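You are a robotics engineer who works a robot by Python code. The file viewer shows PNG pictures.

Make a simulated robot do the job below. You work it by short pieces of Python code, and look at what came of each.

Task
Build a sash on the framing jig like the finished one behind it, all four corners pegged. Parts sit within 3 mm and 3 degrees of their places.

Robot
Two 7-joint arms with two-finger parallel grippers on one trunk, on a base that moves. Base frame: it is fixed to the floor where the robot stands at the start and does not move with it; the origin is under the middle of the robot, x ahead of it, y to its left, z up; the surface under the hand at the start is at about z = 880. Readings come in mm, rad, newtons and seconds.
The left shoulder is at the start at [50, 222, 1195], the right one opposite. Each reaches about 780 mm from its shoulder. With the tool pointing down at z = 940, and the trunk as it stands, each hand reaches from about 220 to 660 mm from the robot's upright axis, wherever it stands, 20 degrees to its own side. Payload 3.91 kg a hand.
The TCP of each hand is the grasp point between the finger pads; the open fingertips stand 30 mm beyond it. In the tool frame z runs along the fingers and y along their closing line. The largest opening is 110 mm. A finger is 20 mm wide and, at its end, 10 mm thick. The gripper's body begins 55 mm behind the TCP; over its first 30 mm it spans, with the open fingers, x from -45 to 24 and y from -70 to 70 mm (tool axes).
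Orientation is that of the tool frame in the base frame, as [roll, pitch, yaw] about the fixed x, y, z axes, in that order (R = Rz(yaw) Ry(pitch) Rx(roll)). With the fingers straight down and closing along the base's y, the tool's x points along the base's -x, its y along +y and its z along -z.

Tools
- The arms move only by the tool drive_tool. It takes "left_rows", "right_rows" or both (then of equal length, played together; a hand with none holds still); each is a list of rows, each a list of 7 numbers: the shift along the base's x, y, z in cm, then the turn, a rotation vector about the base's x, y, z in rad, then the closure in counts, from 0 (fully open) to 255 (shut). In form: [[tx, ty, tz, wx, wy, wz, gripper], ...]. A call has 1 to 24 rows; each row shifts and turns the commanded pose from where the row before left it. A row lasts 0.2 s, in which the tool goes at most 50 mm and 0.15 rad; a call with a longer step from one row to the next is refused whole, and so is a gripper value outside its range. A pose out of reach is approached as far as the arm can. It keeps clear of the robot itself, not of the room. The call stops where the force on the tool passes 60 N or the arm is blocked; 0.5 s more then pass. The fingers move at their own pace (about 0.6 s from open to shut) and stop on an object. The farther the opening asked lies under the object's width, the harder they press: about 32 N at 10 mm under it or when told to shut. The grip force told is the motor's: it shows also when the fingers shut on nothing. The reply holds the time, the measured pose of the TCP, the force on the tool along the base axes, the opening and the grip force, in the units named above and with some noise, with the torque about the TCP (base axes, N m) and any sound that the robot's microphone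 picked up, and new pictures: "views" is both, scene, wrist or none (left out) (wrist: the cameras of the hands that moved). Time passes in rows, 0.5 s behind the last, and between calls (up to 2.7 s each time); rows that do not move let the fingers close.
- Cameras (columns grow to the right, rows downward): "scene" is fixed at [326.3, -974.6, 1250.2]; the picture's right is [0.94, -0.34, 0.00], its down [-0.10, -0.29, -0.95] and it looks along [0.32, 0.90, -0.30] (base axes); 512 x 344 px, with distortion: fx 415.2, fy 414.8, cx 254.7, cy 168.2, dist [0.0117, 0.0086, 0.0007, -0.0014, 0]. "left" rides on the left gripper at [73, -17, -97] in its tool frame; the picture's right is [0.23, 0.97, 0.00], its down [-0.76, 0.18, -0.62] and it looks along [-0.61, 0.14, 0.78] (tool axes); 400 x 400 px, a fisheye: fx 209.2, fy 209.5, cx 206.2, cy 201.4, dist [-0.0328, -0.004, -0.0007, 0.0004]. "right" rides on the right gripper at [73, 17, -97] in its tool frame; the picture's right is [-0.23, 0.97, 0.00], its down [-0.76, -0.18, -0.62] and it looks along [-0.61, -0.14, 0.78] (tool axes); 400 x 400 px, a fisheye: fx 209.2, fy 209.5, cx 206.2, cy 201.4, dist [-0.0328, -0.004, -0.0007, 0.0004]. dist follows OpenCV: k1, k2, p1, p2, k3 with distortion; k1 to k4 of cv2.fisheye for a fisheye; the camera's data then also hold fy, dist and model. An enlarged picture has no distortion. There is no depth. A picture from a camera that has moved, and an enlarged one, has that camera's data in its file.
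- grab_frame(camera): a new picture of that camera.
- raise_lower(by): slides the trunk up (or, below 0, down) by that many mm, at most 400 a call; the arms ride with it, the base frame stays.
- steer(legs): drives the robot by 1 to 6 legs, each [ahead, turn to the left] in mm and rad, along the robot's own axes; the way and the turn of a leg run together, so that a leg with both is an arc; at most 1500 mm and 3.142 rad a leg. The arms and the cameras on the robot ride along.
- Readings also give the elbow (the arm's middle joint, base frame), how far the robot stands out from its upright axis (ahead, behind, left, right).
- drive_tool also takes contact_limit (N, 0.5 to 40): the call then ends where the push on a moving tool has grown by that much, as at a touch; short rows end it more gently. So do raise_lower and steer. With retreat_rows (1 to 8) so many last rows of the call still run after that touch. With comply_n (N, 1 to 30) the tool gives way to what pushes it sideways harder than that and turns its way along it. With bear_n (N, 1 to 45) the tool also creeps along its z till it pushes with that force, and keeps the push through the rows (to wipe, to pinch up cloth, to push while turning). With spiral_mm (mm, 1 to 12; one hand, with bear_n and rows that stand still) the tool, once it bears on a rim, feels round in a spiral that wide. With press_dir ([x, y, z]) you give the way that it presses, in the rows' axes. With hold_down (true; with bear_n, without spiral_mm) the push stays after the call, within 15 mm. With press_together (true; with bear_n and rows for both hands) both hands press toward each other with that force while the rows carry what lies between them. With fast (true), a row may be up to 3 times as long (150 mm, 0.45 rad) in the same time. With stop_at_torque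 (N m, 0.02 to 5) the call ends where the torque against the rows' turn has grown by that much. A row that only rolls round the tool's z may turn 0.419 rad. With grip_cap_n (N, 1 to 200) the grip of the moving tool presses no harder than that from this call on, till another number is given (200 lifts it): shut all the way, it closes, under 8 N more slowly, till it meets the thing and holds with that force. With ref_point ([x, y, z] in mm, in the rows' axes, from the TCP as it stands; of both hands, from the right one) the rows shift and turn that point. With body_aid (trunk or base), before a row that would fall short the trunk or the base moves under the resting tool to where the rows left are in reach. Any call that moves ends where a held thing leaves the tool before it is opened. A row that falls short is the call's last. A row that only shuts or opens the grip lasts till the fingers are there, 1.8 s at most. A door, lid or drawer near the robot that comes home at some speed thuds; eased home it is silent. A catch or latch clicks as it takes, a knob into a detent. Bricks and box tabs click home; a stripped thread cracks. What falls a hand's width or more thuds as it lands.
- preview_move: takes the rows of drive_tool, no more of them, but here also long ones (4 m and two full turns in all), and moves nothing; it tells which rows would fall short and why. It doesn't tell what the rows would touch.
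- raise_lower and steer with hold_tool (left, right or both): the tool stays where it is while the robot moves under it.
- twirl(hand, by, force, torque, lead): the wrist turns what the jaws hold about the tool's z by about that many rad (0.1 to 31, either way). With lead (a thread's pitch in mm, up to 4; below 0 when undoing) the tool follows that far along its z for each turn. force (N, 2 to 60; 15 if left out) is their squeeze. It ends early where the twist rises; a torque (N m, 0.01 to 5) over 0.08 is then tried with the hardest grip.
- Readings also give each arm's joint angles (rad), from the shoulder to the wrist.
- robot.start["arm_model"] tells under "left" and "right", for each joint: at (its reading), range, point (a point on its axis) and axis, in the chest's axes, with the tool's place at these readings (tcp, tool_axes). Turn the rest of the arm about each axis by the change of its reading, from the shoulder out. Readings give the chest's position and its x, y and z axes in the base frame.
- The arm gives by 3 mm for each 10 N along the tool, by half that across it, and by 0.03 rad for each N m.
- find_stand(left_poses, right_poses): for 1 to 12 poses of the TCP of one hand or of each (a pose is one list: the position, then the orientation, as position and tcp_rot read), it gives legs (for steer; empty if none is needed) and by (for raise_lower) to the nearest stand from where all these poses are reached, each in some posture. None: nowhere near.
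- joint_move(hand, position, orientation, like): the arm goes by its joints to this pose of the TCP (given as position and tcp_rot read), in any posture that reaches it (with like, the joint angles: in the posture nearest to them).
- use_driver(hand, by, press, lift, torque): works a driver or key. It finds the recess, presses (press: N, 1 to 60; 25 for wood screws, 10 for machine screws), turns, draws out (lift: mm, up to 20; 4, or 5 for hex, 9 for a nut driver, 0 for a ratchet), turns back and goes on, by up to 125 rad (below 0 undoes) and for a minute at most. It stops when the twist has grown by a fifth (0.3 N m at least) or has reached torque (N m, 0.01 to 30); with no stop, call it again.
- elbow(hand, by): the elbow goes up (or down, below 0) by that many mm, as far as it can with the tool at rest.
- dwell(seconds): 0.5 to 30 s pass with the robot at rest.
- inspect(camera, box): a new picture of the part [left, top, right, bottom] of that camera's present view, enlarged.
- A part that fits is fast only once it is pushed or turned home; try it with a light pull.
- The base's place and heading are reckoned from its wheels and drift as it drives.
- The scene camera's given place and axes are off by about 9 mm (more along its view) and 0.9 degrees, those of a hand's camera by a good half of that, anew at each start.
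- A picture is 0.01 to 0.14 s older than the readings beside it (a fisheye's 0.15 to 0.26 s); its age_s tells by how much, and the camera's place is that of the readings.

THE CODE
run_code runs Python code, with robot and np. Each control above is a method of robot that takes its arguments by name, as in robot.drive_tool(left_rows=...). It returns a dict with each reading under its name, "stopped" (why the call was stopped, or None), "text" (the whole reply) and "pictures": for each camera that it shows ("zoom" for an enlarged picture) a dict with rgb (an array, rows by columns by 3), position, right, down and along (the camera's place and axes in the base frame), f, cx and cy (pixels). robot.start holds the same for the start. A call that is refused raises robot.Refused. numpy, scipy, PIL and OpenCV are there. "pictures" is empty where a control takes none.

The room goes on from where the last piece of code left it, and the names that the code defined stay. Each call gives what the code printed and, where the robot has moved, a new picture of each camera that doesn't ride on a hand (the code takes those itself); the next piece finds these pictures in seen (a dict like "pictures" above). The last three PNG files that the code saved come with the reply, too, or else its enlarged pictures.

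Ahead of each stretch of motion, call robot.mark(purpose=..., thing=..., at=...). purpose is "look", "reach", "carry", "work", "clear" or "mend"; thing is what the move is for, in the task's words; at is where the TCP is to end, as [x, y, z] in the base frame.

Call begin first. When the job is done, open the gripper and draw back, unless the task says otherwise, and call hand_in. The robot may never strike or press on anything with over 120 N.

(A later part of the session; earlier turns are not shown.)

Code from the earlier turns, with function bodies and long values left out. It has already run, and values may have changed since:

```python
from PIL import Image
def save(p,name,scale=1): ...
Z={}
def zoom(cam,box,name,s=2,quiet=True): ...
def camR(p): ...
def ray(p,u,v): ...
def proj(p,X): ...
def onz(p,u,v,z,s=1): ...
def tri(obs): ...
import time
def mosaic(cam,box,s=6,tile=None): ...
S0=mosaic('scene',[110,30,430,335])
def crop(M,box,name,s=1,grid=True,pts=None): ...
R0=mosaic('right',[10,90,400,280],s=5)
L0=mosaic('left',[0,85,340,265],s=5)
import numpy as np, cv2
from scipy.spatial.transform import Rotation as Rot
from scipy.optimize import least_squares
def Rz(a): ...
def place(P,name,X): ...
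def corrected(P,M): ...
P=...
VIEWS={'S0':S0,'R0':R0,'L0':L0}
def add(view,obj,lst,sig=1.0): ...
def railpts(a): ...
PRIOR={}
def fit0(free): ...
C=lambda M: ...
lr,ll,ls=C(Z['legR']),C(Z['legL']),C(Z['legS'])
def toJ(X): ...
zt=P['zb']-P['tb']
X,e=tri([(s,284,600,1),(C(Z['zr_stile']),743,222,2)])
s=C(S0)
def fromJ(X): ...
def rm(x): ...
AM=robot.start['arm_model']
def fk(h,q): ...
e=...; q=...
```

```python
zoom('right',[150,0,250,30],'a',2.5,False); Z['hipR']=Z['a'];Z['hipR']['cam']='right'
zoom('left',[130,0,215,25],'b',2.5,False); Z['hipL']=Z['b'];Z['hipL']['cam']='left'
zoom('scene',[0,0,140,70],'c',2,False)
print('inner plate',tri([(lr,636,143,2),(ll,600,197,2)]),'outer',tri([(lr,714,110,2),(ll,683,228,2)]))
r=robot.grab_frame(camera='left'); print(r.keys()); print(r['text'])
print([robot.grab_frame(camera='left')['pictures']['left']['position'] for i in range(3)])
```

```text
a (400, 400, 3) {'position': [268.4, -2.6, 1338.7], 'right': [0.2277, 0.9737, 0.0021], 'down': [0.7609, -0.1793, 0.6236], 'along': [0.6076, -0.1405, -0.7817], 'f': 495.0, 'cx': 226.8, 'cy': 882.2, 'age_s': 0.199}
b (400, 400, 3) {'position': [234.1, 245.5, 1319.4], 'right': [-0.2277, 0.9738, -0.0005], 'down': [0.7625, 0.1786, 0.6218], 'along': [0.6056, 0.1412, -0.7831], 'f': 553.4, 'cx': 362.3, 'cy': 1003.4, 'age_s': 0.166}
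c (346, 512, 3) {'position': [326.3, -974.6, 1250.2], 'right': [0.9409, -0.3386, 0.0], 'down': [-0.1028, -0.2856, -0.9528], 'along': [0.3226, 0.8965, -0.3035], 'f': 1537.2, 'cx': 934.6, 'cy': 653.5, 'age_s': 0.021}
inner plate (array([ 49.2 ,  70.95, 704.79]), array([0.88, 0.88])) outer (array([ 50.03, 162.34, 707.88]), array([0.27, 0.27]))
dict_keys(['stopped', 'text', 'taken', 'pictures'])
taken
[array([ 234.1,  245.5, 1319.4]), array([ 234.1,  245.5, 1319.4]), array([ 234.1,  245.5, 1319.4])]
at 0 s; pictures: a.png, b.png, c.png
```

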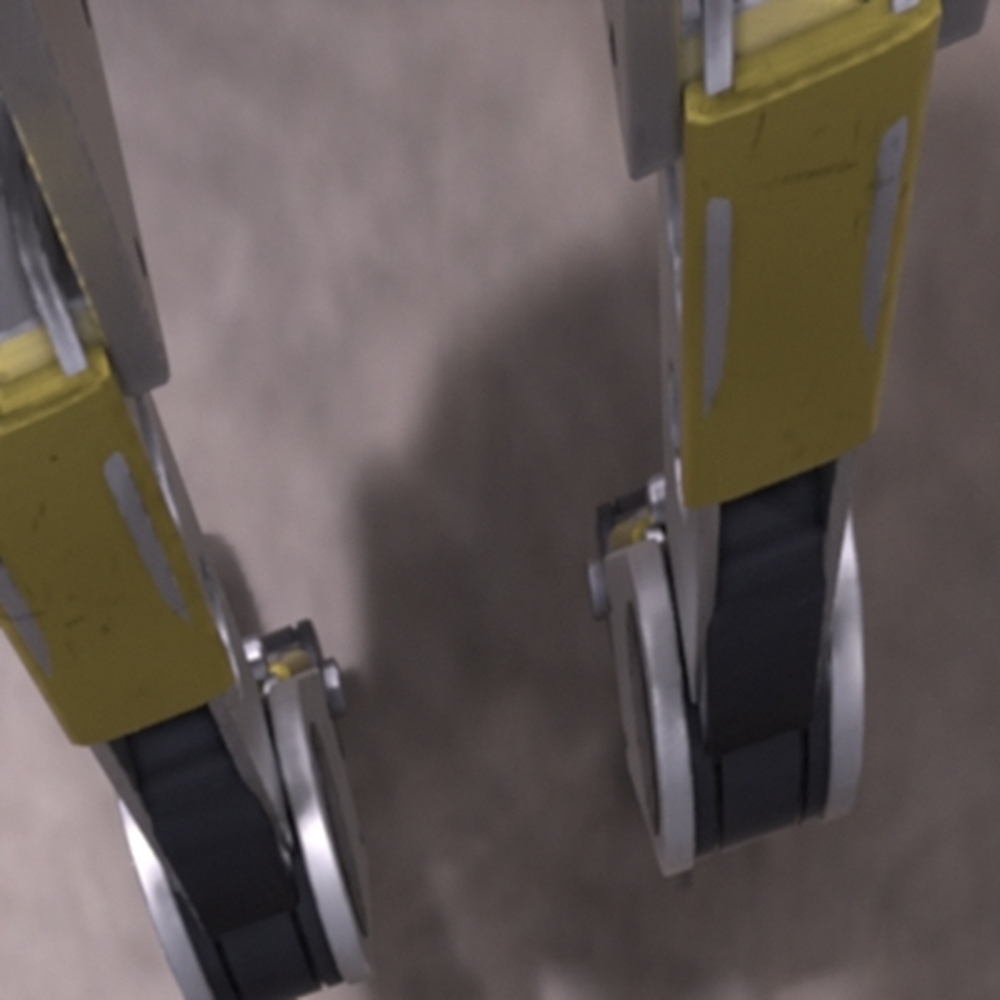

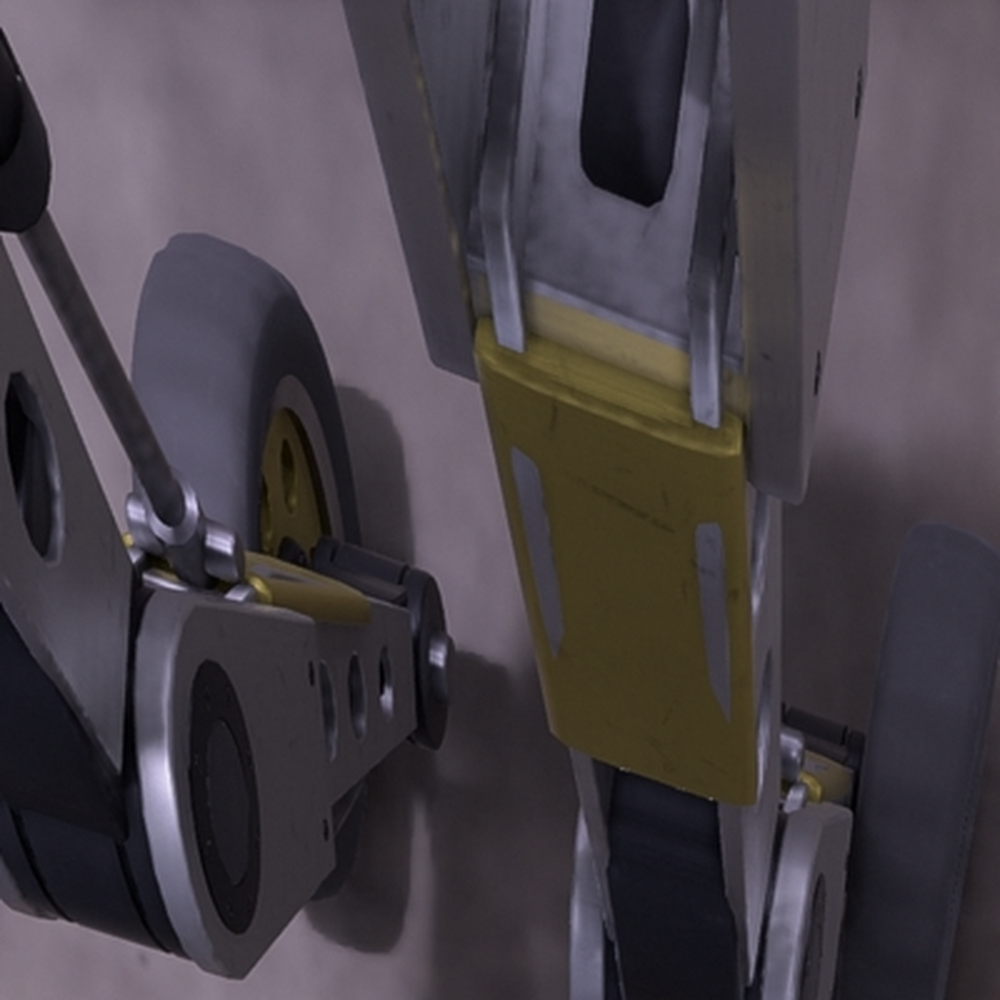

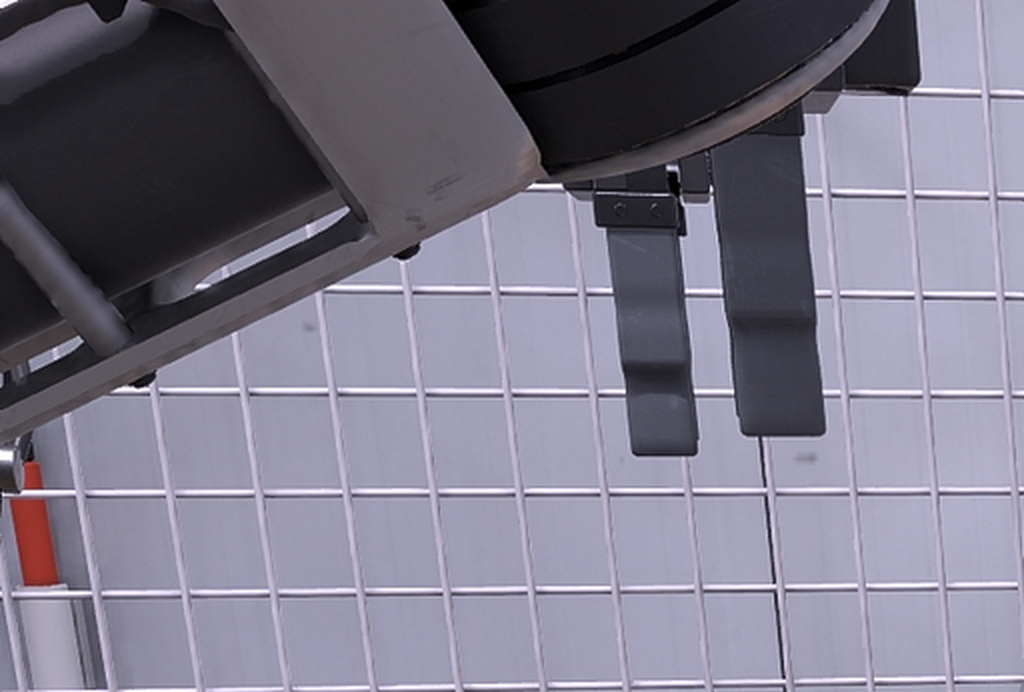

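```python
def kind(o): return {'A':'stile','B':'stile','R1':'rail','R2':'rail','M':'bar','J':'jig'}.get(o,'peg')
def poly(pts,closed=True):
    pts=list(pts); return [(pts[i],pts[(i+1)%len(pts)]) for i in range(len(pts) if closed else len(pts)-1)]
def circ(x,y,z,r,n=16):
    out=[]
    for a in np.arange(n)*2*np.pi/n:
        c,s=np.cos(a),np.sin(a); out.append(((x+r*c+.3*s,y+r*s-.3*c,z),(x+r*c-.3*s,y+r*s+.3*c,z)))
    return out
def boxedges(a,b):
    (x0,y0,z0),(x1,y1,z1)=a,b; q=[(x0,y0),(x1,y0),(x1,y1),(x0,y1)]
    return poly([p+(z0,) for p in q])+poly([p+(z1,) for p in q])+[(p+(z0,),p+(z1,)) for p in q]
def edges(o,Q):
    g=type('g',(),Q); k=kind(o); E=[]
    W,Wt,T,z1,z2=g.W,g.Wt,g.T,g.z1,g.z2
    if k=='stile':
        h=g.L/2
        for v,z in [(0,0),(W,0),(0,T),(Wt,T)]: E.append(((-h,v,z),(h,v,z)))
        for s in (1,-1):
            e=s*h; i=s*(h-g.Ws); m=s*g.mw
            E+=poly([(e,0,z2),(e,Wt,z2),(e,Wt,T),(e,0,T)])+poly([(e,0,0),(e,W,0),(e,W,z1),(e,0,z1)])
            E+=poly([(e,0,z1),(i,0,z1),(i,0,z2),(e,0,z2)],False)+poly([(e,W,z1),(i,W,z1),(i,W,z2),(m,W,z2),(m,W,z1),(0,W,z1)],False)
            E+=[((e,Wt,z2),(i,Wt,z2)),((i,Wt,z2),(i,W,z2)),((m,W,z2),(m,Wt,z2)),((i,Wt,z2),(m,Wt,z2))]
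            E+=circ(s*(h-g.hu),g.hv,T,g.hr)
    elif k=='rail':
        h=g.Lr/2; r1,r2=g.rz1,g.rz2
        for v,z,l in [(0,0,h-W),(W,0,h-W),(0,T,h-Wt),(Wt,T,h-Wt),(W,z2,h-W),(Wt,z2,h-Wt)]: E.append(((-l,v,z),(l,v,z)))
        for s in (1,-1):
            e=s*h; t=s*(h-Wt); b=s*(h-W)
            E+=poly([(e,0,r1),(e,W,r1),(e,W,r2),(e,0,r2)])+poly([(e,0,r2),(t,0,r2),(t,0,T),(t,Wt,T),(t,Wt,z2)],False)+[((e,W,r2),(t,W,r2))]
            E+=poly([(e,0,r1),(b,0,r1),(b,0,0),(b,W,0),(b,W,r1),(e,W,r1)],False)
            E+=circ(s*(h-g.hv),g.hu,r2,g.hr2)
    elif k=='bar':
        h=g.Lr/2; r1,r2=g.rz1,g.rz2; a,b_,n=g.Wb/2,g.Wbt/2,g.Wbn/2
        for q in (1,-1):
            for v,z,l in [(a,0,h-W),(a,z2,h-W),(b_,T,h-Wt),(b_,z2,h-Wt)]: E.append(((-l,q*v,z),(l,q*v,z)))
        for s in (1,-1):
            e=s*g.Lb/2; t=s*(h-Wt); b=s*(h-W)
            E+=poly([(e,-n,r1),(e,n,r1),(e,n,r2),(e,-n,r2)])+poly([(t,-b_,z2),(t,-b_,T),(t,b_,T),(t,b_,z2)],False)+poly([(b,-n,z2),(b,-a,z2),(b,-a,0),(b,a,0),(b,a,z2),(b,n,z2)],False)
            for q in (1,-1): E+=[((e,q*n,r2),(b,q*n,r2)),((e,q*n,r1),(b,q*n,r1))]
    elif k=='jig':
        E+=poly([(g.fx,0,0),(0,0,0),(0,g.bw,0),(g.fx,g.bw,0)],False)+poly([(g.fx,0,-g.tb),(0,0,-g.tb),(0,g.bw,-g.tb)],False)
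        E+=boxedges((g.fx,g.fy0,0),(g.fx+g.fw,g.fy1,g.fh))+boxedges((g.sx,g.sy,0),(g.fx,g.sy+g.sw,g.sh))
        E+=poly([(300,g.ty0,-g.tb),(g.tx,g.ty0,-g.tb),(g.tx,g.ty1,-g.tb),(300,g.ty1,-g.tb)],False)
        E+=boxedges((g.hx0,g.hy0,-g.tb),(g.hx1,g.hy1,g.hz))
    return np.array(E,float)
def boxes(o,Q):
    g=type('g',(),Q); k=kind(o); W,Wt,T,z1,z2=g.W,g.Wt,g.T,g.z1,g.z2
    if k=='stile':
        h=g.L/2; return [((-h,0,0),(h,W,z1)),((-h,0,z2),(h,Wt,T)),((g.mw,0,0),(h-g.Ws,W,z2)),((-h+g.Ws,0,0),(-g.mw,W,z2)),((-20,0,0),(20,28,T))]
    h=g.Lr/2
    if k=='rail': return [((-h,0,g.rz1),(h,W,g.rz2)),((-h+W,0,0),(h-W,W,z2)),((-h+Wt,0,20),(h-Wt,Wt,T))]
    if k=='bar': return [((-g.Lb/2,-g.Wbn/2,g.rz1),(g.Lb/2,g.Wbn/2,g.rz2)),((-h+W,-g.Wb/2,0),(h-W,g.Wb/2,z2)),((-h+Wt,-g.Wbt/2,20),(h-Wt,g.Wbt/2,T))]
    if k=='jig': return [((0,0,-g.tb),(g.fx+g.fw,g.bw,0)),((g.fx,g.fy0,-5),(g.fx+g.fw,g.fy1,g.fh)),((g.sx,g.sy,-5),(g.fx+5,g.sy+g.sw,g.sh)),((g.hx0,g.hy0,-g.tb),(g.hx1,g.hy1,g.hz))]
    return []
def pose_of(Q,o):
    X=place(Q,o,np.vstack([np.zeros(3),np.eye(3)])); return (X[1:]-X[0]).T,X[0]
def blocked(cam,X,R,t,bxs,eps=.15):
    o=R.T@(cam-t); d=(X-t)@R-o; d=np.where(np.abs(d)<1e-9,1e-9,d); out=np.zeros(len(X),bool)
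    for a,b in bxs:
        t0=(np.array(a)+eps-o)/d; t1=(np.array(b)-eps-o)/d
        tn=np.minimum(t0,t1).max(1); tf=np.maximum(t0,t1).min(1)
        out|=(tn<tf)&(tn<1)&(tn>0)
    return out
def rpy(r): return Rot.from_euler('xyz',r).as_matrix()
def handboxes(op,own):
    h=op/2; m=2.5
    B=[((-10-m,h-m,-3),(10+m,h+11+m,30+m)),((-10-m,-h-11-m,-3),(10+m,-h+m,30+m)),((-12-m,h-m,-55),(12+m,h+22+m,8)),((-12-m,-h-22-m,-55),(12+m,-h+m,8))]
    B+=[((-48,-78,-130),(24,78,-55)),((-20,-78,-60),(15,78,-48))]
    if not own: B+=[((-60,-60,-260),(100,60,-75))]
    return B
def sample(view,objs,rng,step=6,minmag=2.5):
    M=VIEWS[view]; D=corrected(P,M); cam=D['position']
    if 'blur' not in M: M['blur']=cv2.GaussianBlur(M['rgb'].astype(np.float32),(0,0),.8)
    im=M['blur']; H,Wd=im.shape[:2]; out=[]
    for o in objs:
        E=edges(o,P); R,t=pose_of(P,o); ln=np.linalg.norm(E[:,1]-E[:,0],axis=1)
        idx=[];ts=[]
        for i,l in enumerate(ln):
            n=1 if l<2 else int(np.clip(l/step,2,30)); idx+=[i]*n; ts+=list((np.arange(n)+1)/(n+1))
        idx=np.array(idx);ts=np.array(ts)
        Xl=E[idx,0]+(E[idx,1]-E[idx,0])*ts[:,None]; dl=(E[idx,1]-E[idx,0])/ln[idx,None]
        X=Xl@R.T+t; ok=np.ones(len(X),bool)
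        for o2 in M.get('objs',ALL): ok&=~blocked(cam,X,*pose_of(P,o2),boxes(o2,P))
        for h,(Rh,th,op) in M.get('hands',{}).items():
            if h==M['cam']:
                Rc=camR(M); Rd=np.array([D['right'],D['down'],D['along']]); Xn=((X-cam)@Rd.T)@Rc+M['position']
                ok&=~blocked(np.array(M['position']),Xn,Rh,th,handboxes(op,True))
            else: ok&=~blocked(cam,X,Rh,th,[(np.array(a)-5,np.array(b)+5) for a,b in handboxes(op,False)])
        uv=proj(D,X); tv=proj(D,X+dl@R.T*.5)-uv; tl=np.linalg.norm(tv,axis=1); tv/=np.maximum(tl,1e-9)[:,None]; nv=np.stack([-tv[:,1],tv[:,0]],1)
        ok&=((X-cam)@D['along']>10)&(uv[:,0]>rng+4)&(uv[:,0]<Wd-rng-5)&(uv[:,1]>rng+4)&(uv[:,1]<H-rng-5)
        if M.get('model')=='fisheye': ok&=np.hypot(uv[:,0]-M['cx'],uv[:,1]-M['cy'])<M['f']*1.03
        for (l,tp,r,b) in M.get('mask',[]): ok&=~((uv[:,0]>l)&(uv[:,0]<r)&(uv[:,1]>tp)&(uv[:,1]<b))
        if not ok.any(): continue
        idx,ts,uv,tv,nv=idx[ok],ts[ok],uv[ok],tv[ok],nv[ok]
        ss=np.arange(-rng-1,rng+1.01,.5); pr=0
        wide=np.where(ln[idx]<2,.3,1.5)[:,None,None]
        for a in (-1,0,1):
            q=uv[:,None]+nv[:,None]*ss[None,:,None]+tv[:,None]*a*wide
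            pr=pr+cv2.remap(im,q[...,0].astype(np.float32),q[...,1].astype(np.float32),cv2.INTER_LINEAR)/3
        gm=np.linalg.norm(pr[:,2:]-pr[:,:-2],axis=2); s2=ss[1:-1]
        j=(gm*np.exp(-.5*(s2/rng)**2)).argmax(1); ar=np.arange(len(j))
        for _ in range(4):
            jl=np.clip(j-1,0,len(s2)-1);jr=np.clip(j+1,0,len(s2)-1); j=np.where(gm[ar,jl]>gm[ar,j],jl,np.where(gm[ar,jr]>gm[ar,j],jr,j))
        good=(j>0)&(j<len(s2)-1)&(gm[ar,j]>minmag); j=np.clip(j,1,len(s2)-2)
        a,b,c=gm[ar,j-1],gm[ar,j],gm[ar,j+1]; d=s2[j]+.5*np.clip(.5*(a-c)/np.minimum(a-2*b+c,-1e-6),-1,1)
        if good.any(): out.append(dict(view=view,o=o,idx=idx[good],ts=ts[good],n=nv[good],uv=(uv+nv*d[:,None])[good]))
    return out
def eres(Q,S):
    Cs={};Es={};r=[]
    for s in S:
        if s['view'] not in Cs: Cs[s['view']]=corrected(Q,VIEWS[s['view']])
        if s['o'] not in Es: Es[s['o']]=edges(s['o'],Q)
        E=Es[s['o']][s['idx']]; X=place(Q,s['o'],E[:,0]+(E[:,1]-E[:,0])*s['ts'][:,None])
        r.append(((proj(Cs[s['view']],X)-s['uv'])*s['n']).sum(1))
    return r
def efit(vo,free,rngs=(4,2.5),sig=1.5,extra=None,verbose=True,keep=[]):
    for rng in rngs:
        S=sum([sample(v,o,rng) for v,o in vo.items()],[]); SS=S+keep
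        pk=[k for k in free if k in PRIOR]; fs=max(.5,rng/5)
        def res(x):
            Q=dict(P);Q.update(zip(free,x)); r=np.concatenate(eres(Q,SS))
            r=np.sign(r)*fs*np.sqrt(np.log1p((r/fs)**2))/sig
            return np.concatenate([r,[(Q[k]-PRIOR[k][0])/PRIOR[k][1] for k in pk]]+([extra(Q)] if extra else []))
        s=least_squares(res,[P[k] for k in free],x_scale='jac',max_nfev=25); P.update(zip(free,s.x))
    sd=np.sqrt(np.diag(np.linalg.pinv(s.jac.T@s.jac)))
    if verbose:
        print(' '.join('%s/%s n%d %.2f;'%(q['view'],q['o'],len(r),np.median(np.abs(r))) for q,r in zip(S,eres(P,S))))
        print('; '.join('%s=%.2f(%.2f)'%(k,P[k],d) for k,d in zip(free,sd)))
    return S
def overlay(view,objs,name,box=None,s=1,S=None):
    M=VIEWS[view]; D=corrected(P,M); H,W=M['rgb'].shape[:2]; l,t,r,b=[int(v) for v in (box if box is not None else [0,0,W,H])]
    im=np.array(Image.fromarray(M['rgb']).crop((l,t,r,b)).resize((int((r-l)*s),int((b-t)*s)),Image.BICUBIC))
    for o in objs:
        X=np.vstack([a+(c-a)*np.linspace(0,1,max(1,int(np.linalg.norm(c-a)/2.5)))[:,None] for a,c in edges(o,P)]); X=place(P,o,X); ok=(X-D['position'])@D['along']>10
        for o2 in M.get('objs',ALL): ok&=~blocked(D['position'],X,*pose_of(P,o2),boxes(o2,P))
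        if ok.any():
            for u,v in (proj(D,X[ok])+.5-[l,t])*s-.5:
                if 0<=u<im.shape[1] and 0<=v<im.shape[0]: cv2.circle(im,(int(round(u*16)),int(round(v*16))),10,(0,255,0),-1,cv2.LINE_AA,4)
    Image.fromarray(im).save(name)
ALL=['J','A','B','R1','R2','M']
P.update(hr=5.4,hr2=5.4,tx=-18.8,ty0=-553,ty1=751,hx0=55,hx1=245,hy0=645,hy1=682,hz=13.8)
last=robot.start
def handstate(r): return {h:(rpy(r[h+'_tcp_rot']),np.array(r[h+'_position'],float),r[h+'_opening']) for h in ['left','right']}
for M in (S0,R0,L0): M['hands']=handstate(last)
Z['fing0']=Z['c'];Z['fing0']['cam']='scene'
def ex0(Q):
    D=corrected(Q,Z['fing0']); hs=S0['hands']
    a=proj(D,[hs['right'][1]+hs['right'][0]@[0,-60,30],hs['left'][1]+hs['left'][0]@[0,-60,30]])
    return ((a-np.array([[783,435],[664,456]])/2+.25)/1.3).ravel()
print(ex0(P)*1.3)
t0=time.time()
SS0=efit({'S0':ALL,'R0':ALL,'L0':ALL},list(P),rngs=(5,3),extra=ex0)
print(time.time()-t0,ex0(P)*1.3)
overlay('S0',ALL,'a.png',[100,500,1900,1700],.8);overlay('R0',ALL,'b.png',None,.8);overlay('L0',ALL,'c.png',None,.9)
```

```text
[-5.64 -0.77 -4.81 -2.18]
S0/J n241 0.17; S0/A n314 0.10; S0/B n280 0.11; S0/R1 n238 0.14; S0/R2 n251 0.16; S0/M n209 0.14; R0/J n255 0.18; R0/A n200 0.20; R0/B n177 0.17; R0/R1 n100 0.21; R0/R2 n89 0.13; R0/M n98 0.14; L0/J n159 0.19; L0/A n247 0.06; L0/B n121 0.21; L0/R1 n150 0.11; L0/R2 n49 0.12;
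L=462.29(2.73); W=54.35(0.33); Wt=42.27(0.26); T=44.10(0.27); z1=14.44(0.17); z2=29.08(0.19); Ws=54.45(0.38); hu=27.21(0.19); hv=20.99(0.15); mw=11.21(0.23); Lr=361.30(2.14); rz1=14.77(0.15); rz2=28.86(0.20); Lb=302.87(1.80); Wb=34.40(0.32); Wbt=10.10(0.16); Wbn=22.13(0.34); zb=891.25(1.94); zr=899.28(1.89); tb=12.12(0.28); bw=601.89(3.56); fx=452.05(2.72); fh=30.58(0.81); fw=459.27(606.55); sy=532.62(3.31); sx=351.78(2.11); sh=11.76(0.31); sw=30.20(1.31); fy0=-15831128.84(0.01); fy1=599.28(4.46); A.x=641.50(2.06); A.y=255.14(2.48); A.a=79.84(0.13); B.x=619.73(1.76); B.y=-185.40(2.62); B.a=173.68(0.14); R1.x=608.34(1.74); R1.y=-285.25(2.97); R1.a=174.15(0.14); R2.x=597.73(1.76); R2.y=-385.11(3.39); R2.a=173.05(0.14); M.x=583.83(1.82); M.y=-506.88(3.95); M.a=173.97(0.14); J.x=366.37(0.61); J.y=-103.43(2.18); J.a=-6.34(0.13); scene.r0=-0.23(0.02); scene.t0=-0.53(2.70); scene.r1=0.03(0.12); scene.t1=4.15(1.72); scene.r2=-0.55(0.04); scene.t2=8.17(5.89); left.r0=-0.07(0.06); left.t0=-1.98(2.31); left.r1=-0.26(0.09); left.t1=-0.81(0.94); left.r2=-0.34(0.10); left.t2=-14.34(1.02); right.r0=-0.23(0.07); right.t0=1.55(1.95); right.r1=-0.38(0.08); right.t1=-4.21(0.94); right.r2=-0.04(0.10); right.t2=-0.35(0.97); hr=5.03(0.09); hr2=5.29(0.08); tx=-20.45(0.20); ty0=-551.11(3.31); ty1=751.45(4.48); hx0=55.13(0.41); hx1=246.11(1.56); hy0=642.84(3.81); hy1=683.07(4.07); hz=13.73(0.25)
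7.1691412925720215 [-0.21  1.03 -0.62 -1.27]
at 0 s; pictures: a.png, b.png, c.png
```

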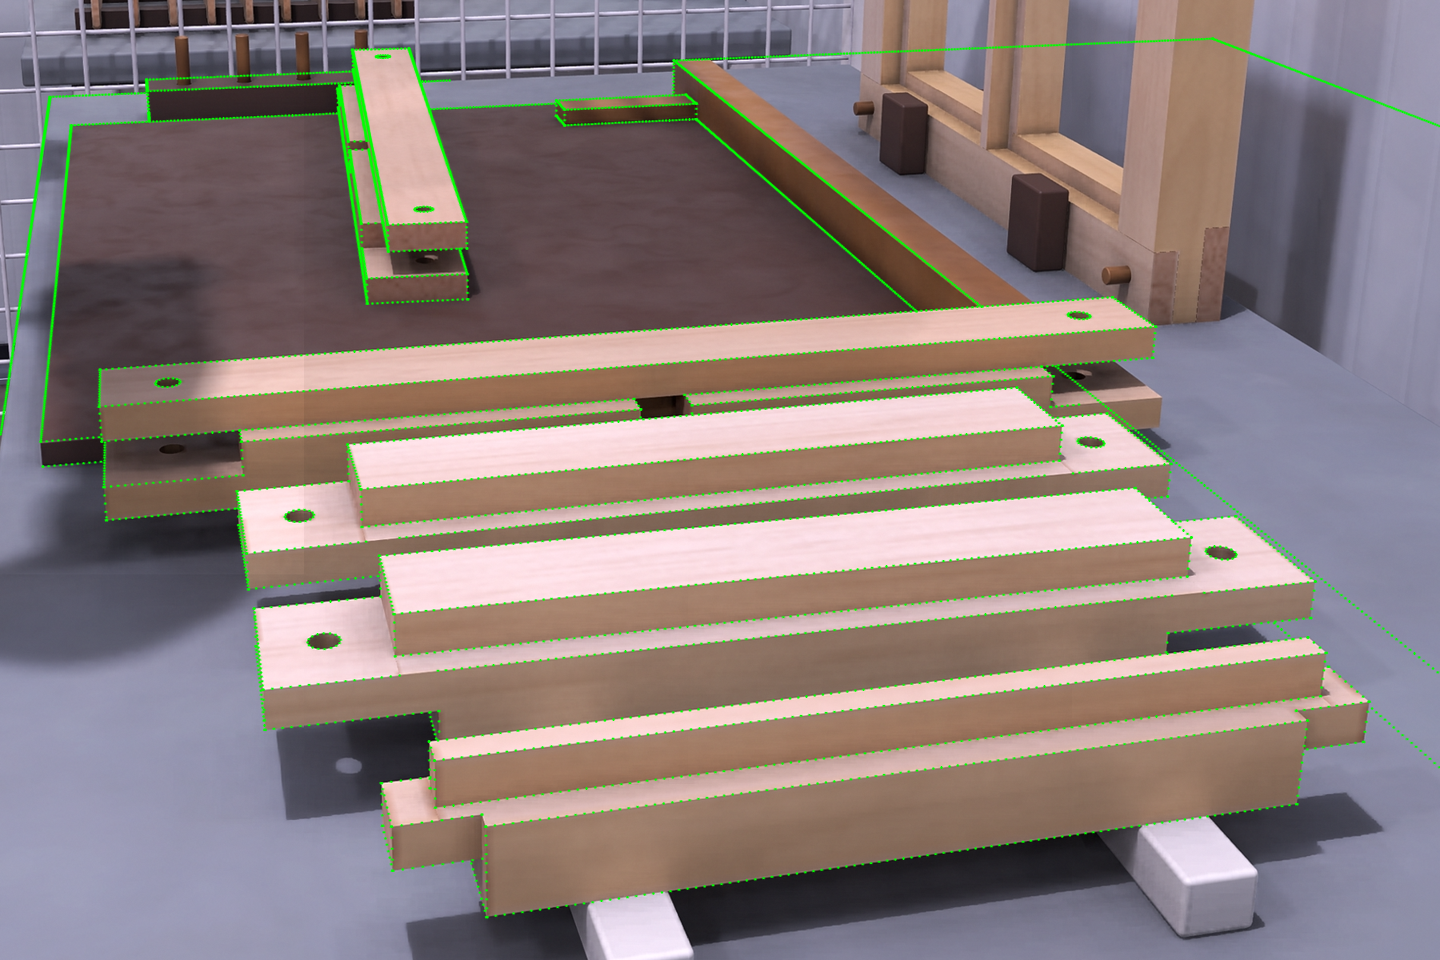

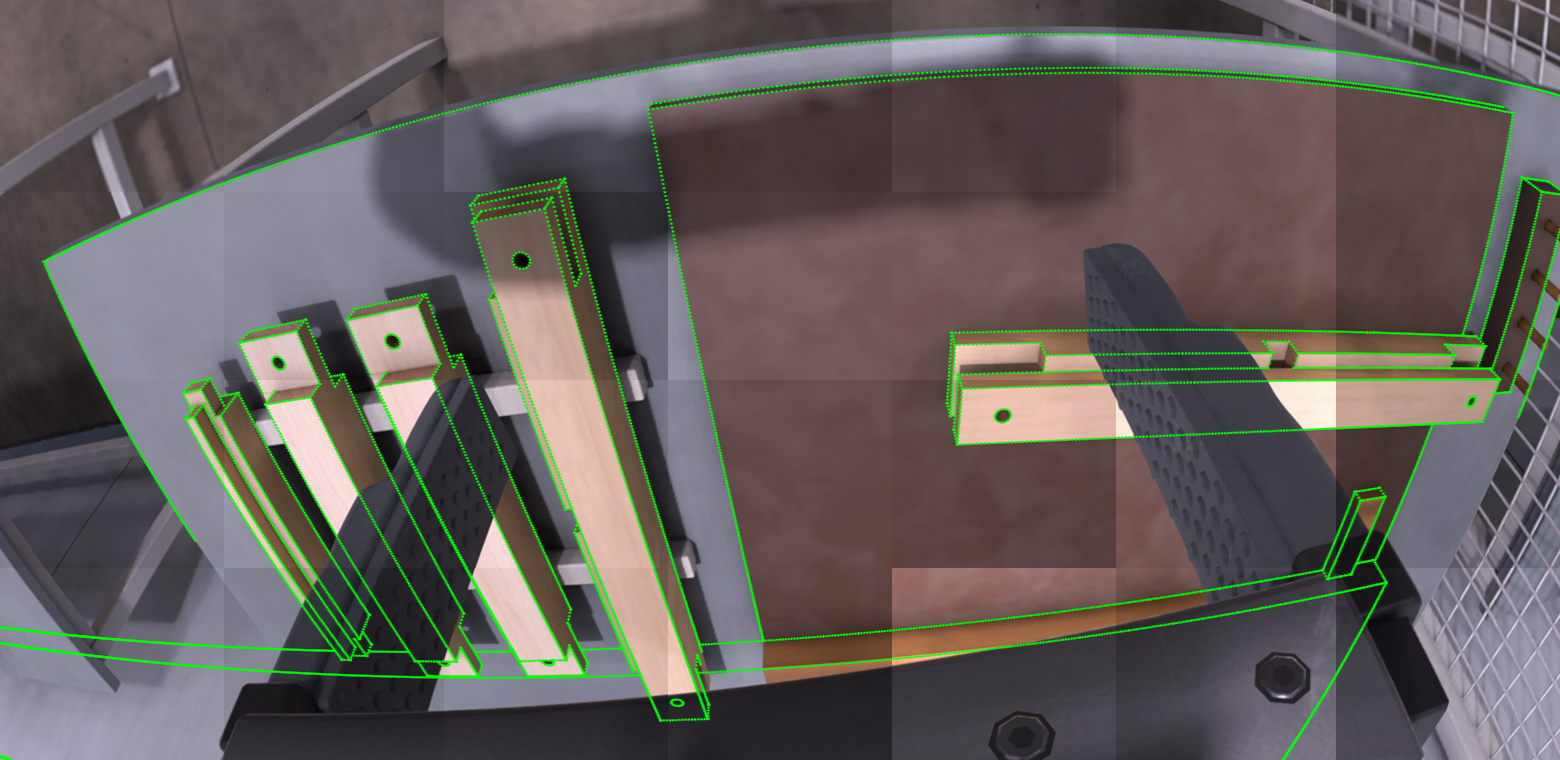

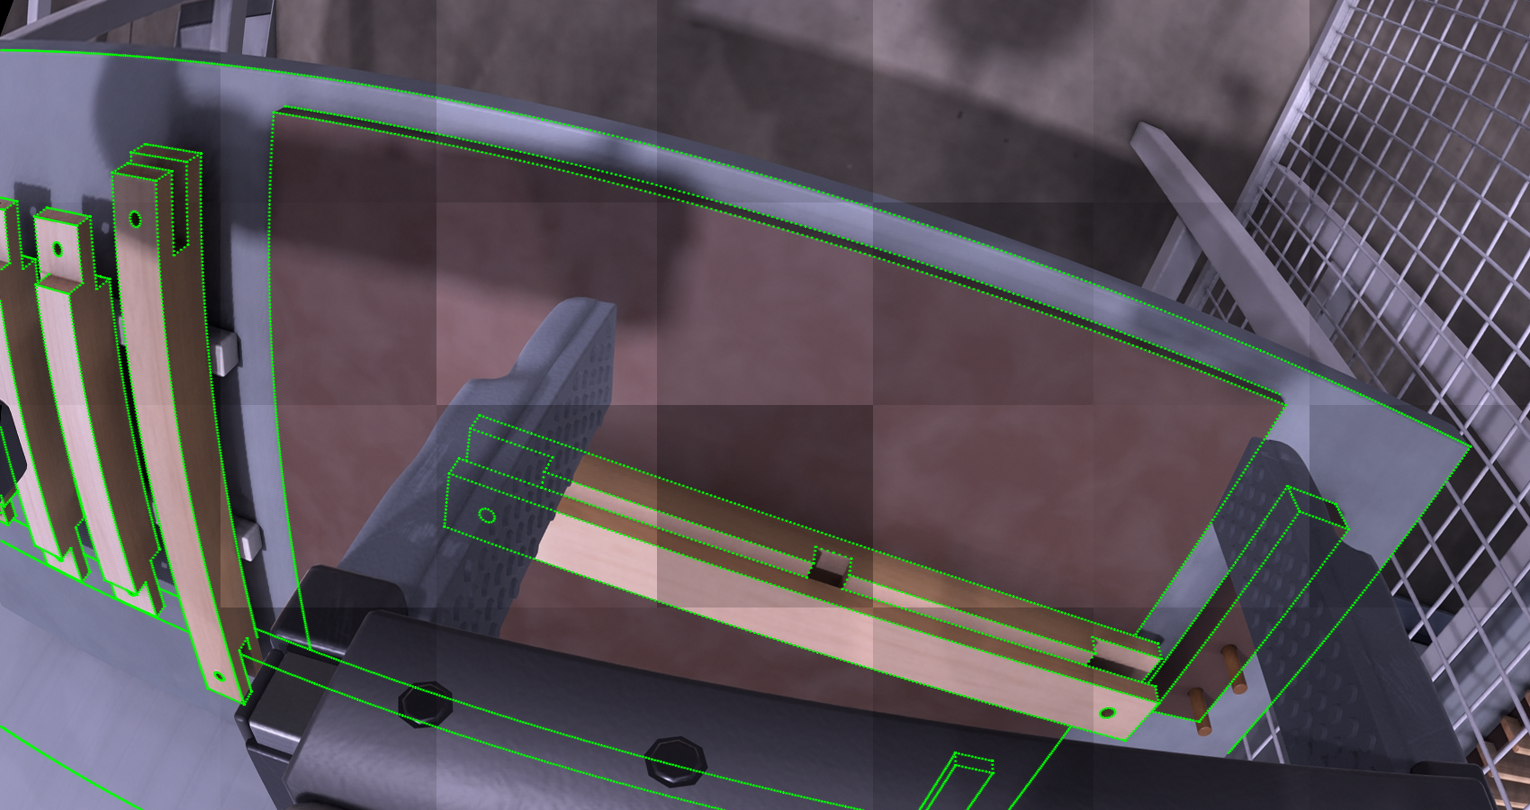

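```python
P.update(fw=30,fy0=0,fy1=600,bw=600,fgw=10,fgz=30); PRIOR['fgw']=(10,.3); PRIOR['fgz']=(30,.3); PRIOR.pop('fy1')
def exf(Q):
    r=[]; w,z=Q['fgw'],Q['fgz']
    for M,h,l in [(L0,'left',[((w,-55),(685,338)),((-w,-55),(679,447)),((w,55),(1393,487)),((-w,55),(1346,578))]),(R0,'right',[((w,55),(1355,313)),((-w,55),(1361,437)),((w,-55),(594,469)),((-w,-55),(646,570))])]:
        Rh,th,_=M['hands'][h]; th=M['position']-Rh@[73,17 if h=='right' else -17,-97]
        r.append((proj(corrected(Q,M),[th+Rh@[a,b,z] for (a,b),_ in l])-[u for _,u in l]).ravel()/3)
    return np.concatenate(r)
FIX=['fw','fy0','fy1','bw']
for k in ['L','W','Wt','T','z1','z2','Ws','hu','hv','mw','Lr','rz1','rz2','Lb','Wb','Wbt','Wbn','tb','fx','fh','sy','sx','sh','sw','hr','hr2','tx','ty0','ty1','hx0','hx1','hy0','hy1','hz']: PRIOR[k]=(P[k],3)
P['bw']=601.9
SS0=efit({'S0':ALL,'R0':ALL,'L0':ALL},[k for k in P if k not in FIX[:3]],rngs=(4,2.5),extra=lambda Q:np.concatenate([ex0(Q),exf(Q),[(Q['bw']-600)/.3]]))
print(exf(P)*3)
def ony(p,u,v,y,s=1):
    o,d=ray(p,(u+.5)/s-.5,(v+.5)/s-.5); return o+d*(y-o[1])/d[1]
print('hip plates',ony(lr,322,2,-165,2),ony(lr,375,95,-165,2),ony(ll,277,2,-165,2),ony(ll,555,22,71,2))
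R_DOWN=np.diag([-1.,1,-1])
def toolR(psi,tilt=0):
    # in the jig frame: psi about z; tilt>0 leans the fingertips toward the camera side
    return Rz(np.radians(psi))@R_DOWN@Rot.from_euler('y',tilt,degrees=True).as_matrix()
def cenJ(o):
    return toJ(place(P,o,[0,0 if o=='M' else P['W']/2,0]))[0], P[o+'.a']-P['J.a']
for o in ALL[1:]: print(o,cenJ(o))
def prev(h,axis,hd,seq):
    p=np.array(last[h+'_position']);R=rpy(last[h+'_tcp_rot']);rows=[];Q=Rz(np.radians(-hd))
    for x,y,z,psi,t in seq:
        p2=Q@np.array([x-axis[0],y-axis[1],z+892]);R2=Q@toolR(psi,t)
        rows.append([*((p2-p)/10),*Rot.from_matrix(R2@R.T).as_rotvec(),100]);p,R=p2,R2
    r=robot.preview_move(**{h+'_rows':[[float(v) for v in w] for w in rows]}); print(r['text']); return r
ax=(-170,260)
r=prev('right',ax,20,[(205,387,34,-94,0),(423,300,34,-90,0),(423,300,110,-90,0),(261,-181,120,-180,15),(261,-181,42,-180,15),(261,-181,120,-180,15),(200,503,100,-180,15),(200,503,34,-180,15),(270,503,34,-180,15),(270,503,110,-180,15),(261,-377,120,-180,15),(261,-377,42,-180,15)])
r=prev('right',ax,20,[(261,-281,120,-100,0),(261,-281,42,-180,0),(261,-281,120,-180,0),(230,-90,120,-90,0),(200,97,100,0,0),(200,97,34,0,0),(275,97,34,0,0),(275,0,120,-90,0),(261,-81,120,-180,0),(261,-81,42,-180,0),(261,-81,120,-180,0),(50,300,100,-90,0),(50,300,34,-90,0),(120,300,34,-90,0)])
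print(r.keys())
```

```text
S0/J n310 0.29; S0/A n336 0.11; S0/B n290 0.11; S0/R1 n237 0.13; S0/R2 n251 0.17; S0/M n209 0.11; R0/J n251 0.18; R0/A n200 0.19; R0/B n176 0.25; R0/R1 n100 0.21; R0/R2 n90 0.12; R0/M n99 0.11; L0/J n161 0.25; L0/A n246 0.07; L0/B n122 0.32; L0/R1 n155 0.13; L0/R2 n57 0.30;
L=461.64(0.42); W=54.28(0.08); Wt=42.22(0.07); T=44.00(0.09); z1=14.39(0.13); z2=29.00(0.08); Ws=54.35(0.20); hu=27.17(0.11); hv=20.97(0.10); mw=11.14(0.29); Lr=360.94(0.37); rz1=14.71(0.12); rz2=28.78(0.10); Lb=302.59(0.38); Wb=34.52(0.25); Wbt=10.11(0.15); Wbn=22.17(0.32); zb=890.26(0.47); zr=898.31(0.48); tb=12.11(0.28); bw=600.14(0.28); fx=451.62(0.43); fh=29.30(0.26); sy=531.67(1.00); sx=351.04(0.49); sh=11.59(0.28); sw=30.18(1.21); A.x=640.96(0.54); A.y=256.11(0.50); A.a=79.90(0.09); B.x=619.63(0.57); B.y=-183.70(0.54); B.a=173.68(0.09); R1.x=608.41(0.68); R1.y=-283.43(0.59); R1.a=174.16(0.10); R2.x=597.91(0.79); R2.y=-383.17(0.64); R2.a=173.06(0.09); M.x=584.14(0.94); M.y=-504.77(0.72); M.a=173.98(0.09); J.x=366.53(0.43); J.y=-101.94(0.33); J.a=-6.32(0.08); scene.r0=-0.25(0.02); scene.t0=-0.31(1.53); scene.r1=-0.02(0.08); scene.t1=4.37(0.57); scene.r2=-0.55(0.03); scene.t2=10.83(1.04); left.r0=-0.09(0.05); left.t0=0.04(0.29); left.r1=-0.35(0.06); left.t1=-1.80(0.34); left.r2=-0.39(0.06); left.t2=-12.01(0.45); right.r0=-0.23(0.05); right.t0=2.71(0.27); right.r1=-0.36(0.06); right.t1=-5.30(0.33); right.r2=-0.08(0.07); right.t2=1.15(0.38); hr=5.02(0.10); hr2=5.29(0.08); tx=-20.35(0.16); ty0=-550.23(0.85); ty1=749.70(0.84); hx0=54.75(0.28); hx1=245.49(0.59); hy0=641.54(0.57); hy1=681.65(0.70); hz=13.67(0.24); fgw=9.86(0.16); fgz=29.57(0.28)
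[ 6.12 -0.94  5.4   1.52 -3.22 -3.59 -2.9  -0.19 -2.    2.18 -2.65 -0.2   0.11  0.39  0.17 -0.01]
hip plates [  -0.96 -165.    883.41] [  21.81 -165.    849.56] [  36.3  -165.    771.58] [ 18.02  71.   827.94]
A (array([206.3 , 387.86,   0.  ]), np.float64(86.21177121275103))
B (array([260.56, -80.57,   8.05]), np.float64(179.99692844187695))
R1 (array([ 260.61, -180.92,    8.05]), np.float64(180.47531366817228))
R2 (array([ 260.62, -281.21,    8.05]), np.float64(179.37353944054797))
M (array([ 260.61, -376.45,    8.05]), np.float64(180.2981455174684))
every row is in reach
right hand would fall short: row 12, 13, 14 (row 12: joint 4 at its end (1 is at the shoulder); short by 256.0 mm and 0.925 rad; another posture of the arm reaches the last pose; with body_aid the robot looks for a place from which the rows are in reach)
dict_keys(['stopped', 'text', 'right hand would fall short', 'pictures'])
at 0 s; pictures: scene
```

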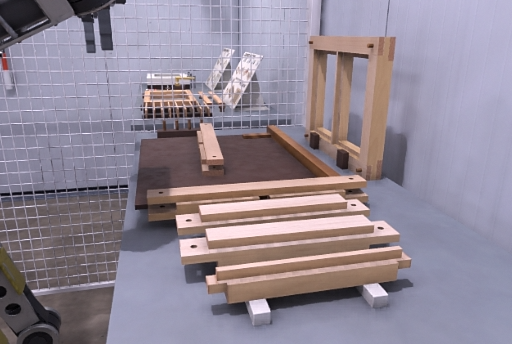

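```python
for ax,hd in [((-170,260),20),((-180,260),22)]:
    print(ax,hd)
    r=prev('right',ax,hd,[(261,-81,120,-100,0),(261,-81,42,-180,0),(261,-81,120,-180,0),(220,120,120,-135,0),(50,300,100,-90,0),(50,300,34,-90,0),(120,300,34,-90,0)])
    r=prev('right',ax,hd,[(205,387,34,-94,0),(430,300,34,-90,0),(423,300,110,-90,0),(261,-181,120,-180,0),(261,-181,42,-180,0),(261,-181,120,-180,0),(200,503,100,-180,0),(200,503,34,-180,0),(278,503,34,-180,0),(270,503,110,-180,0),(261,-377,120,-180,0),(261,-377,42,-180,0)])
    for h2 in (-25,-30):
        r=prev('left',ax,h2,[(82,663,150,60,0),(82,663,68,90,0),(217,663,68,90,0),(430,503,120,90,0),(430,503,70,90,0),(430,97,120,90,0),(430,97,70,90,0),(111,97,120,90,0),(111,97,70,90,0),(250,300,120,90,0),(200,520,120,90,0),(111,503,120,90,0),(111,503,70,90,0)])
```

```text
(-170, 260) 20
every row is in reach
every row is in reach
left hand would fall short: row 1, 2, 3, 8, 12, 13 (row 1: joint 2, 6 at its end (1 is at the shoulder); short by 28.0 mm and 0.105 rad; the last pose is in reach with the trunk moved by -200.0 mm; with body_aid the robot looks for a place from which the rows are in reach)
left hand would fall short: row 1, 2, 3, 8, 12, 13 (row 1: joint 4 at its end (1 is at the shoulder); short by 185.0 mm and 0.716 rad; the last pose is in reach with the trunk moved by -250.0 mm; with body_aid the robot looks for a place from which the rows are in reach)
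(-180, 260) 22
every row is in reach
every row is in reach
left hand would fall short: row 1, 2, 8, 12, 13 (row 1: joint 2, 6 at its end (1 is at the shoulder); short by 16.0 mm and 0.07 rad; the last pose is in reach with the trunk moved by -200.0 mm; with body_aid the robot looks for a place from which the rows are in reach)
left hand would fall short: row 1, 2, 3, 8, 9, 10, 12, 13 (row 1: joint 2, 6 at its end (1 is at the shoulder); short by 69.0 mm and 0.262 rad; the last pose is in reach with the trunk moved by -200.0 mm; with body_aid the robot looks for a place from which the rows are in reach)
at 0 s; pictures: scene
```

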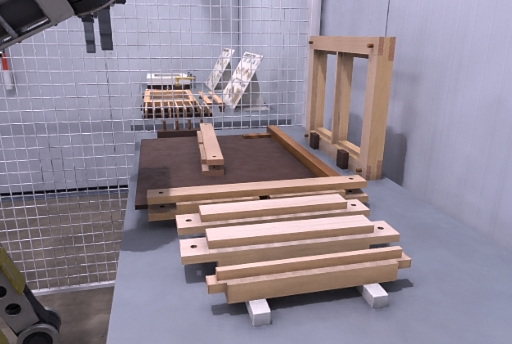

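```python
def endpose(p,legs):
    x,y,h=p
    for d,a in legs:
        c=d*np.sinc(a/2/np.pi); x+=c*np.cos(h+a/2); y+=c*np.sin(h+a/2); h+=a
    return np.array([x,y,h])
tg=fromJ([-170,250,0])[0]; th=np.radians(22+P['J.a'])
mk=lambda x:[[60,float(x[0])],[float(x[1]),0],[100,float(th-x[0])]]
q=least_squares(lambda x:endpose([0,0,0],mk(x))[:2]-tg[:2],[.8,120]); legs=mk(q.x); print(legs,tg,th)
def show(r,hs=('left','right')):
    global last; last=r
    print('t',r['time_s'],'stopped',r['stopped'],'base',r['robot x, y, heading'],'chest z',r['chest position'][2],[ (k,v) for k,v in r.items() if 'sound' in k or 'hear' in k])
    for h in hs: print(' ',h,r[h+'_position'],r[h+'_tcp_rot'],'F',r[h+'_ft_force'],'M',r[h+'_moment'],'op',r[h+'_opening'],r[h+'_finger_force'],'q',r[h+'_joint angles'],'elb',r[h+'_elbow'])
robot.mark(purpose='reach',thing='first stile',at=[float(v) for v in fromJ([206,388,34])[0]])
r=robot.steer(legs=legs); show(r); print(r['text'])
```

```text
[[60, 0.810522165101648], [125.93193892653657, 0], [100, -0.536786987146744]] [225.06 165.25 890.26] 0.273735177954904
t 5.2 stopped None base [216.1, 171.5, 0.309] chest z 1195.4 []
  left [428.6, 514.5, 1222.4] [-3.141, -0.001, -2.83] F [-0.4, 0.2, 0.9] M [0.0, -0.02, 0.02] op 109.8 0.0 q [-0.093, 2.26, 0.599, 2.046, -0.757, 1.599, -2.405] elb [163.0, 622.1, 1387.8]
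  right [548.4, 259.0, 1240.6] [3.14, 0.0, -2.833] F [-0.1, 0.0, -0.4] M [0.02, 0.01, 0.03] op 109.9 0.1 q [1.983, 0.269, -1.244, 1.655, -1.107, 1.937, -1.599] elb [602.8, 0.3, 1318.6]
time_s: 5.2
left_position: [428.6, 514.5, 1222.4]
left_tcp_rot: [-3.141, -0.001, -2.83]
left_ft_force: [-0.4, 0.2, 0.9]
left_moment: [0.0, -0.02, 0.02]
left_opening: 109.8
left_finger_force: 0.0
left_joint angles: [-0.093, 2.26, 0.599, 2.046, -0.757, 1.599, -2.405]
left_elbow: [163.0, 622.1, 1387.8]
right_position: [548.4, 259.0, 1240.6]
right_tcp_rot: [3.14, 0.0, -2.833]
right_ft_force: [-0.1, 0.0, -0.4]
right_moment: [0.02, 0.01, 0.03]
right_opening: 109.9
right_finger_force: 0.1
right_joint angles: [1.983, 0.269, -1.244, 1.655, -1.107, 1.937, -1.599]
right_elbow: [602.8, 0.3, 1318.6]
the trunk leant on something, up to 13 N
trunk travel left (down, up): [-437.0, 46.0]
robot x, y, heading: [216.1, 171.5, 0.309]
stands out: [392.0, 293.0, 519.0, 346.0]
chest position: [217.3, 172.6, 1195.4]
chest axes: [[0.9521, 0.3058, -0.0002], [-0.3058, 0.9521, 0.0001], [0.0003, -0.0001, 1.0]]
at 5 s; pictures: scene
```

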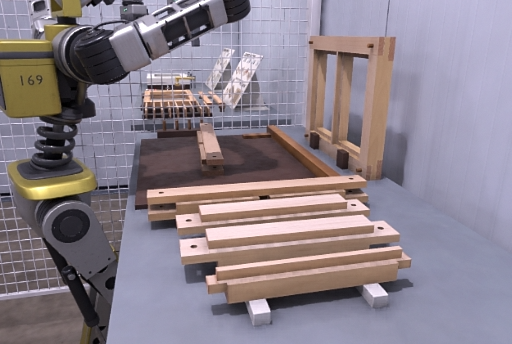

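```python
zoom('scene',[0,140,170,344],'a',2.5,False); Z['hipS']=Z['a'];Z['hipS']['cam']='scene'
zoom('right',[90,0,280,90],'b',2.5,False); Z['legR1']=Z['b']
zoom('left',[80,0,240,70],'c',2.5,False); Z['legL1']=Z['c']
print(toJ([216.1,171.5,0]),np.degrees(.31)-P['J.a'])
```

```text
a (346, 512, 3) {'position': [326.3, -974.6, 1250.2], 'right': [0.9409, -0.3386, 0.0], 'down': [-0.1028, -0.2856, -0.9528], 'along': [0.3226, 0.8965, -0.3035], 'f': 705.7, 'cx': 444.4, 'cy': 47.8, 'age_s': 0.021}
b (400, 400, 3) {'position': [473.1, 252.7, 1337.8], 'right': [-0.0791, 0.9969, 0.0042], 'down': [0.779, 0.0592, 0.6242], 'along': [0.622, 0.0526, -0.7812], 'f': 144.2, 'cx': 309.0, 'cy': 309.0, 'age_s': 0.198}
c (400, 400, 3) {'position': [365.3, 476.8, 1319.6], 'right': [-0.5136, 0.858, -0.0009], 'down': [0.6706, 0.402, 0.6234], 'along': [0.5353, 0.3195, -0.7819], 'f': 165.9, 'cx': 355.6, 'cy': 355.6, 'age_s': 0.165}
[[-179.6   255.23 -890.26]] 24.07782124797699
at 5 s; pictures: a.png, b.png, c.png
```

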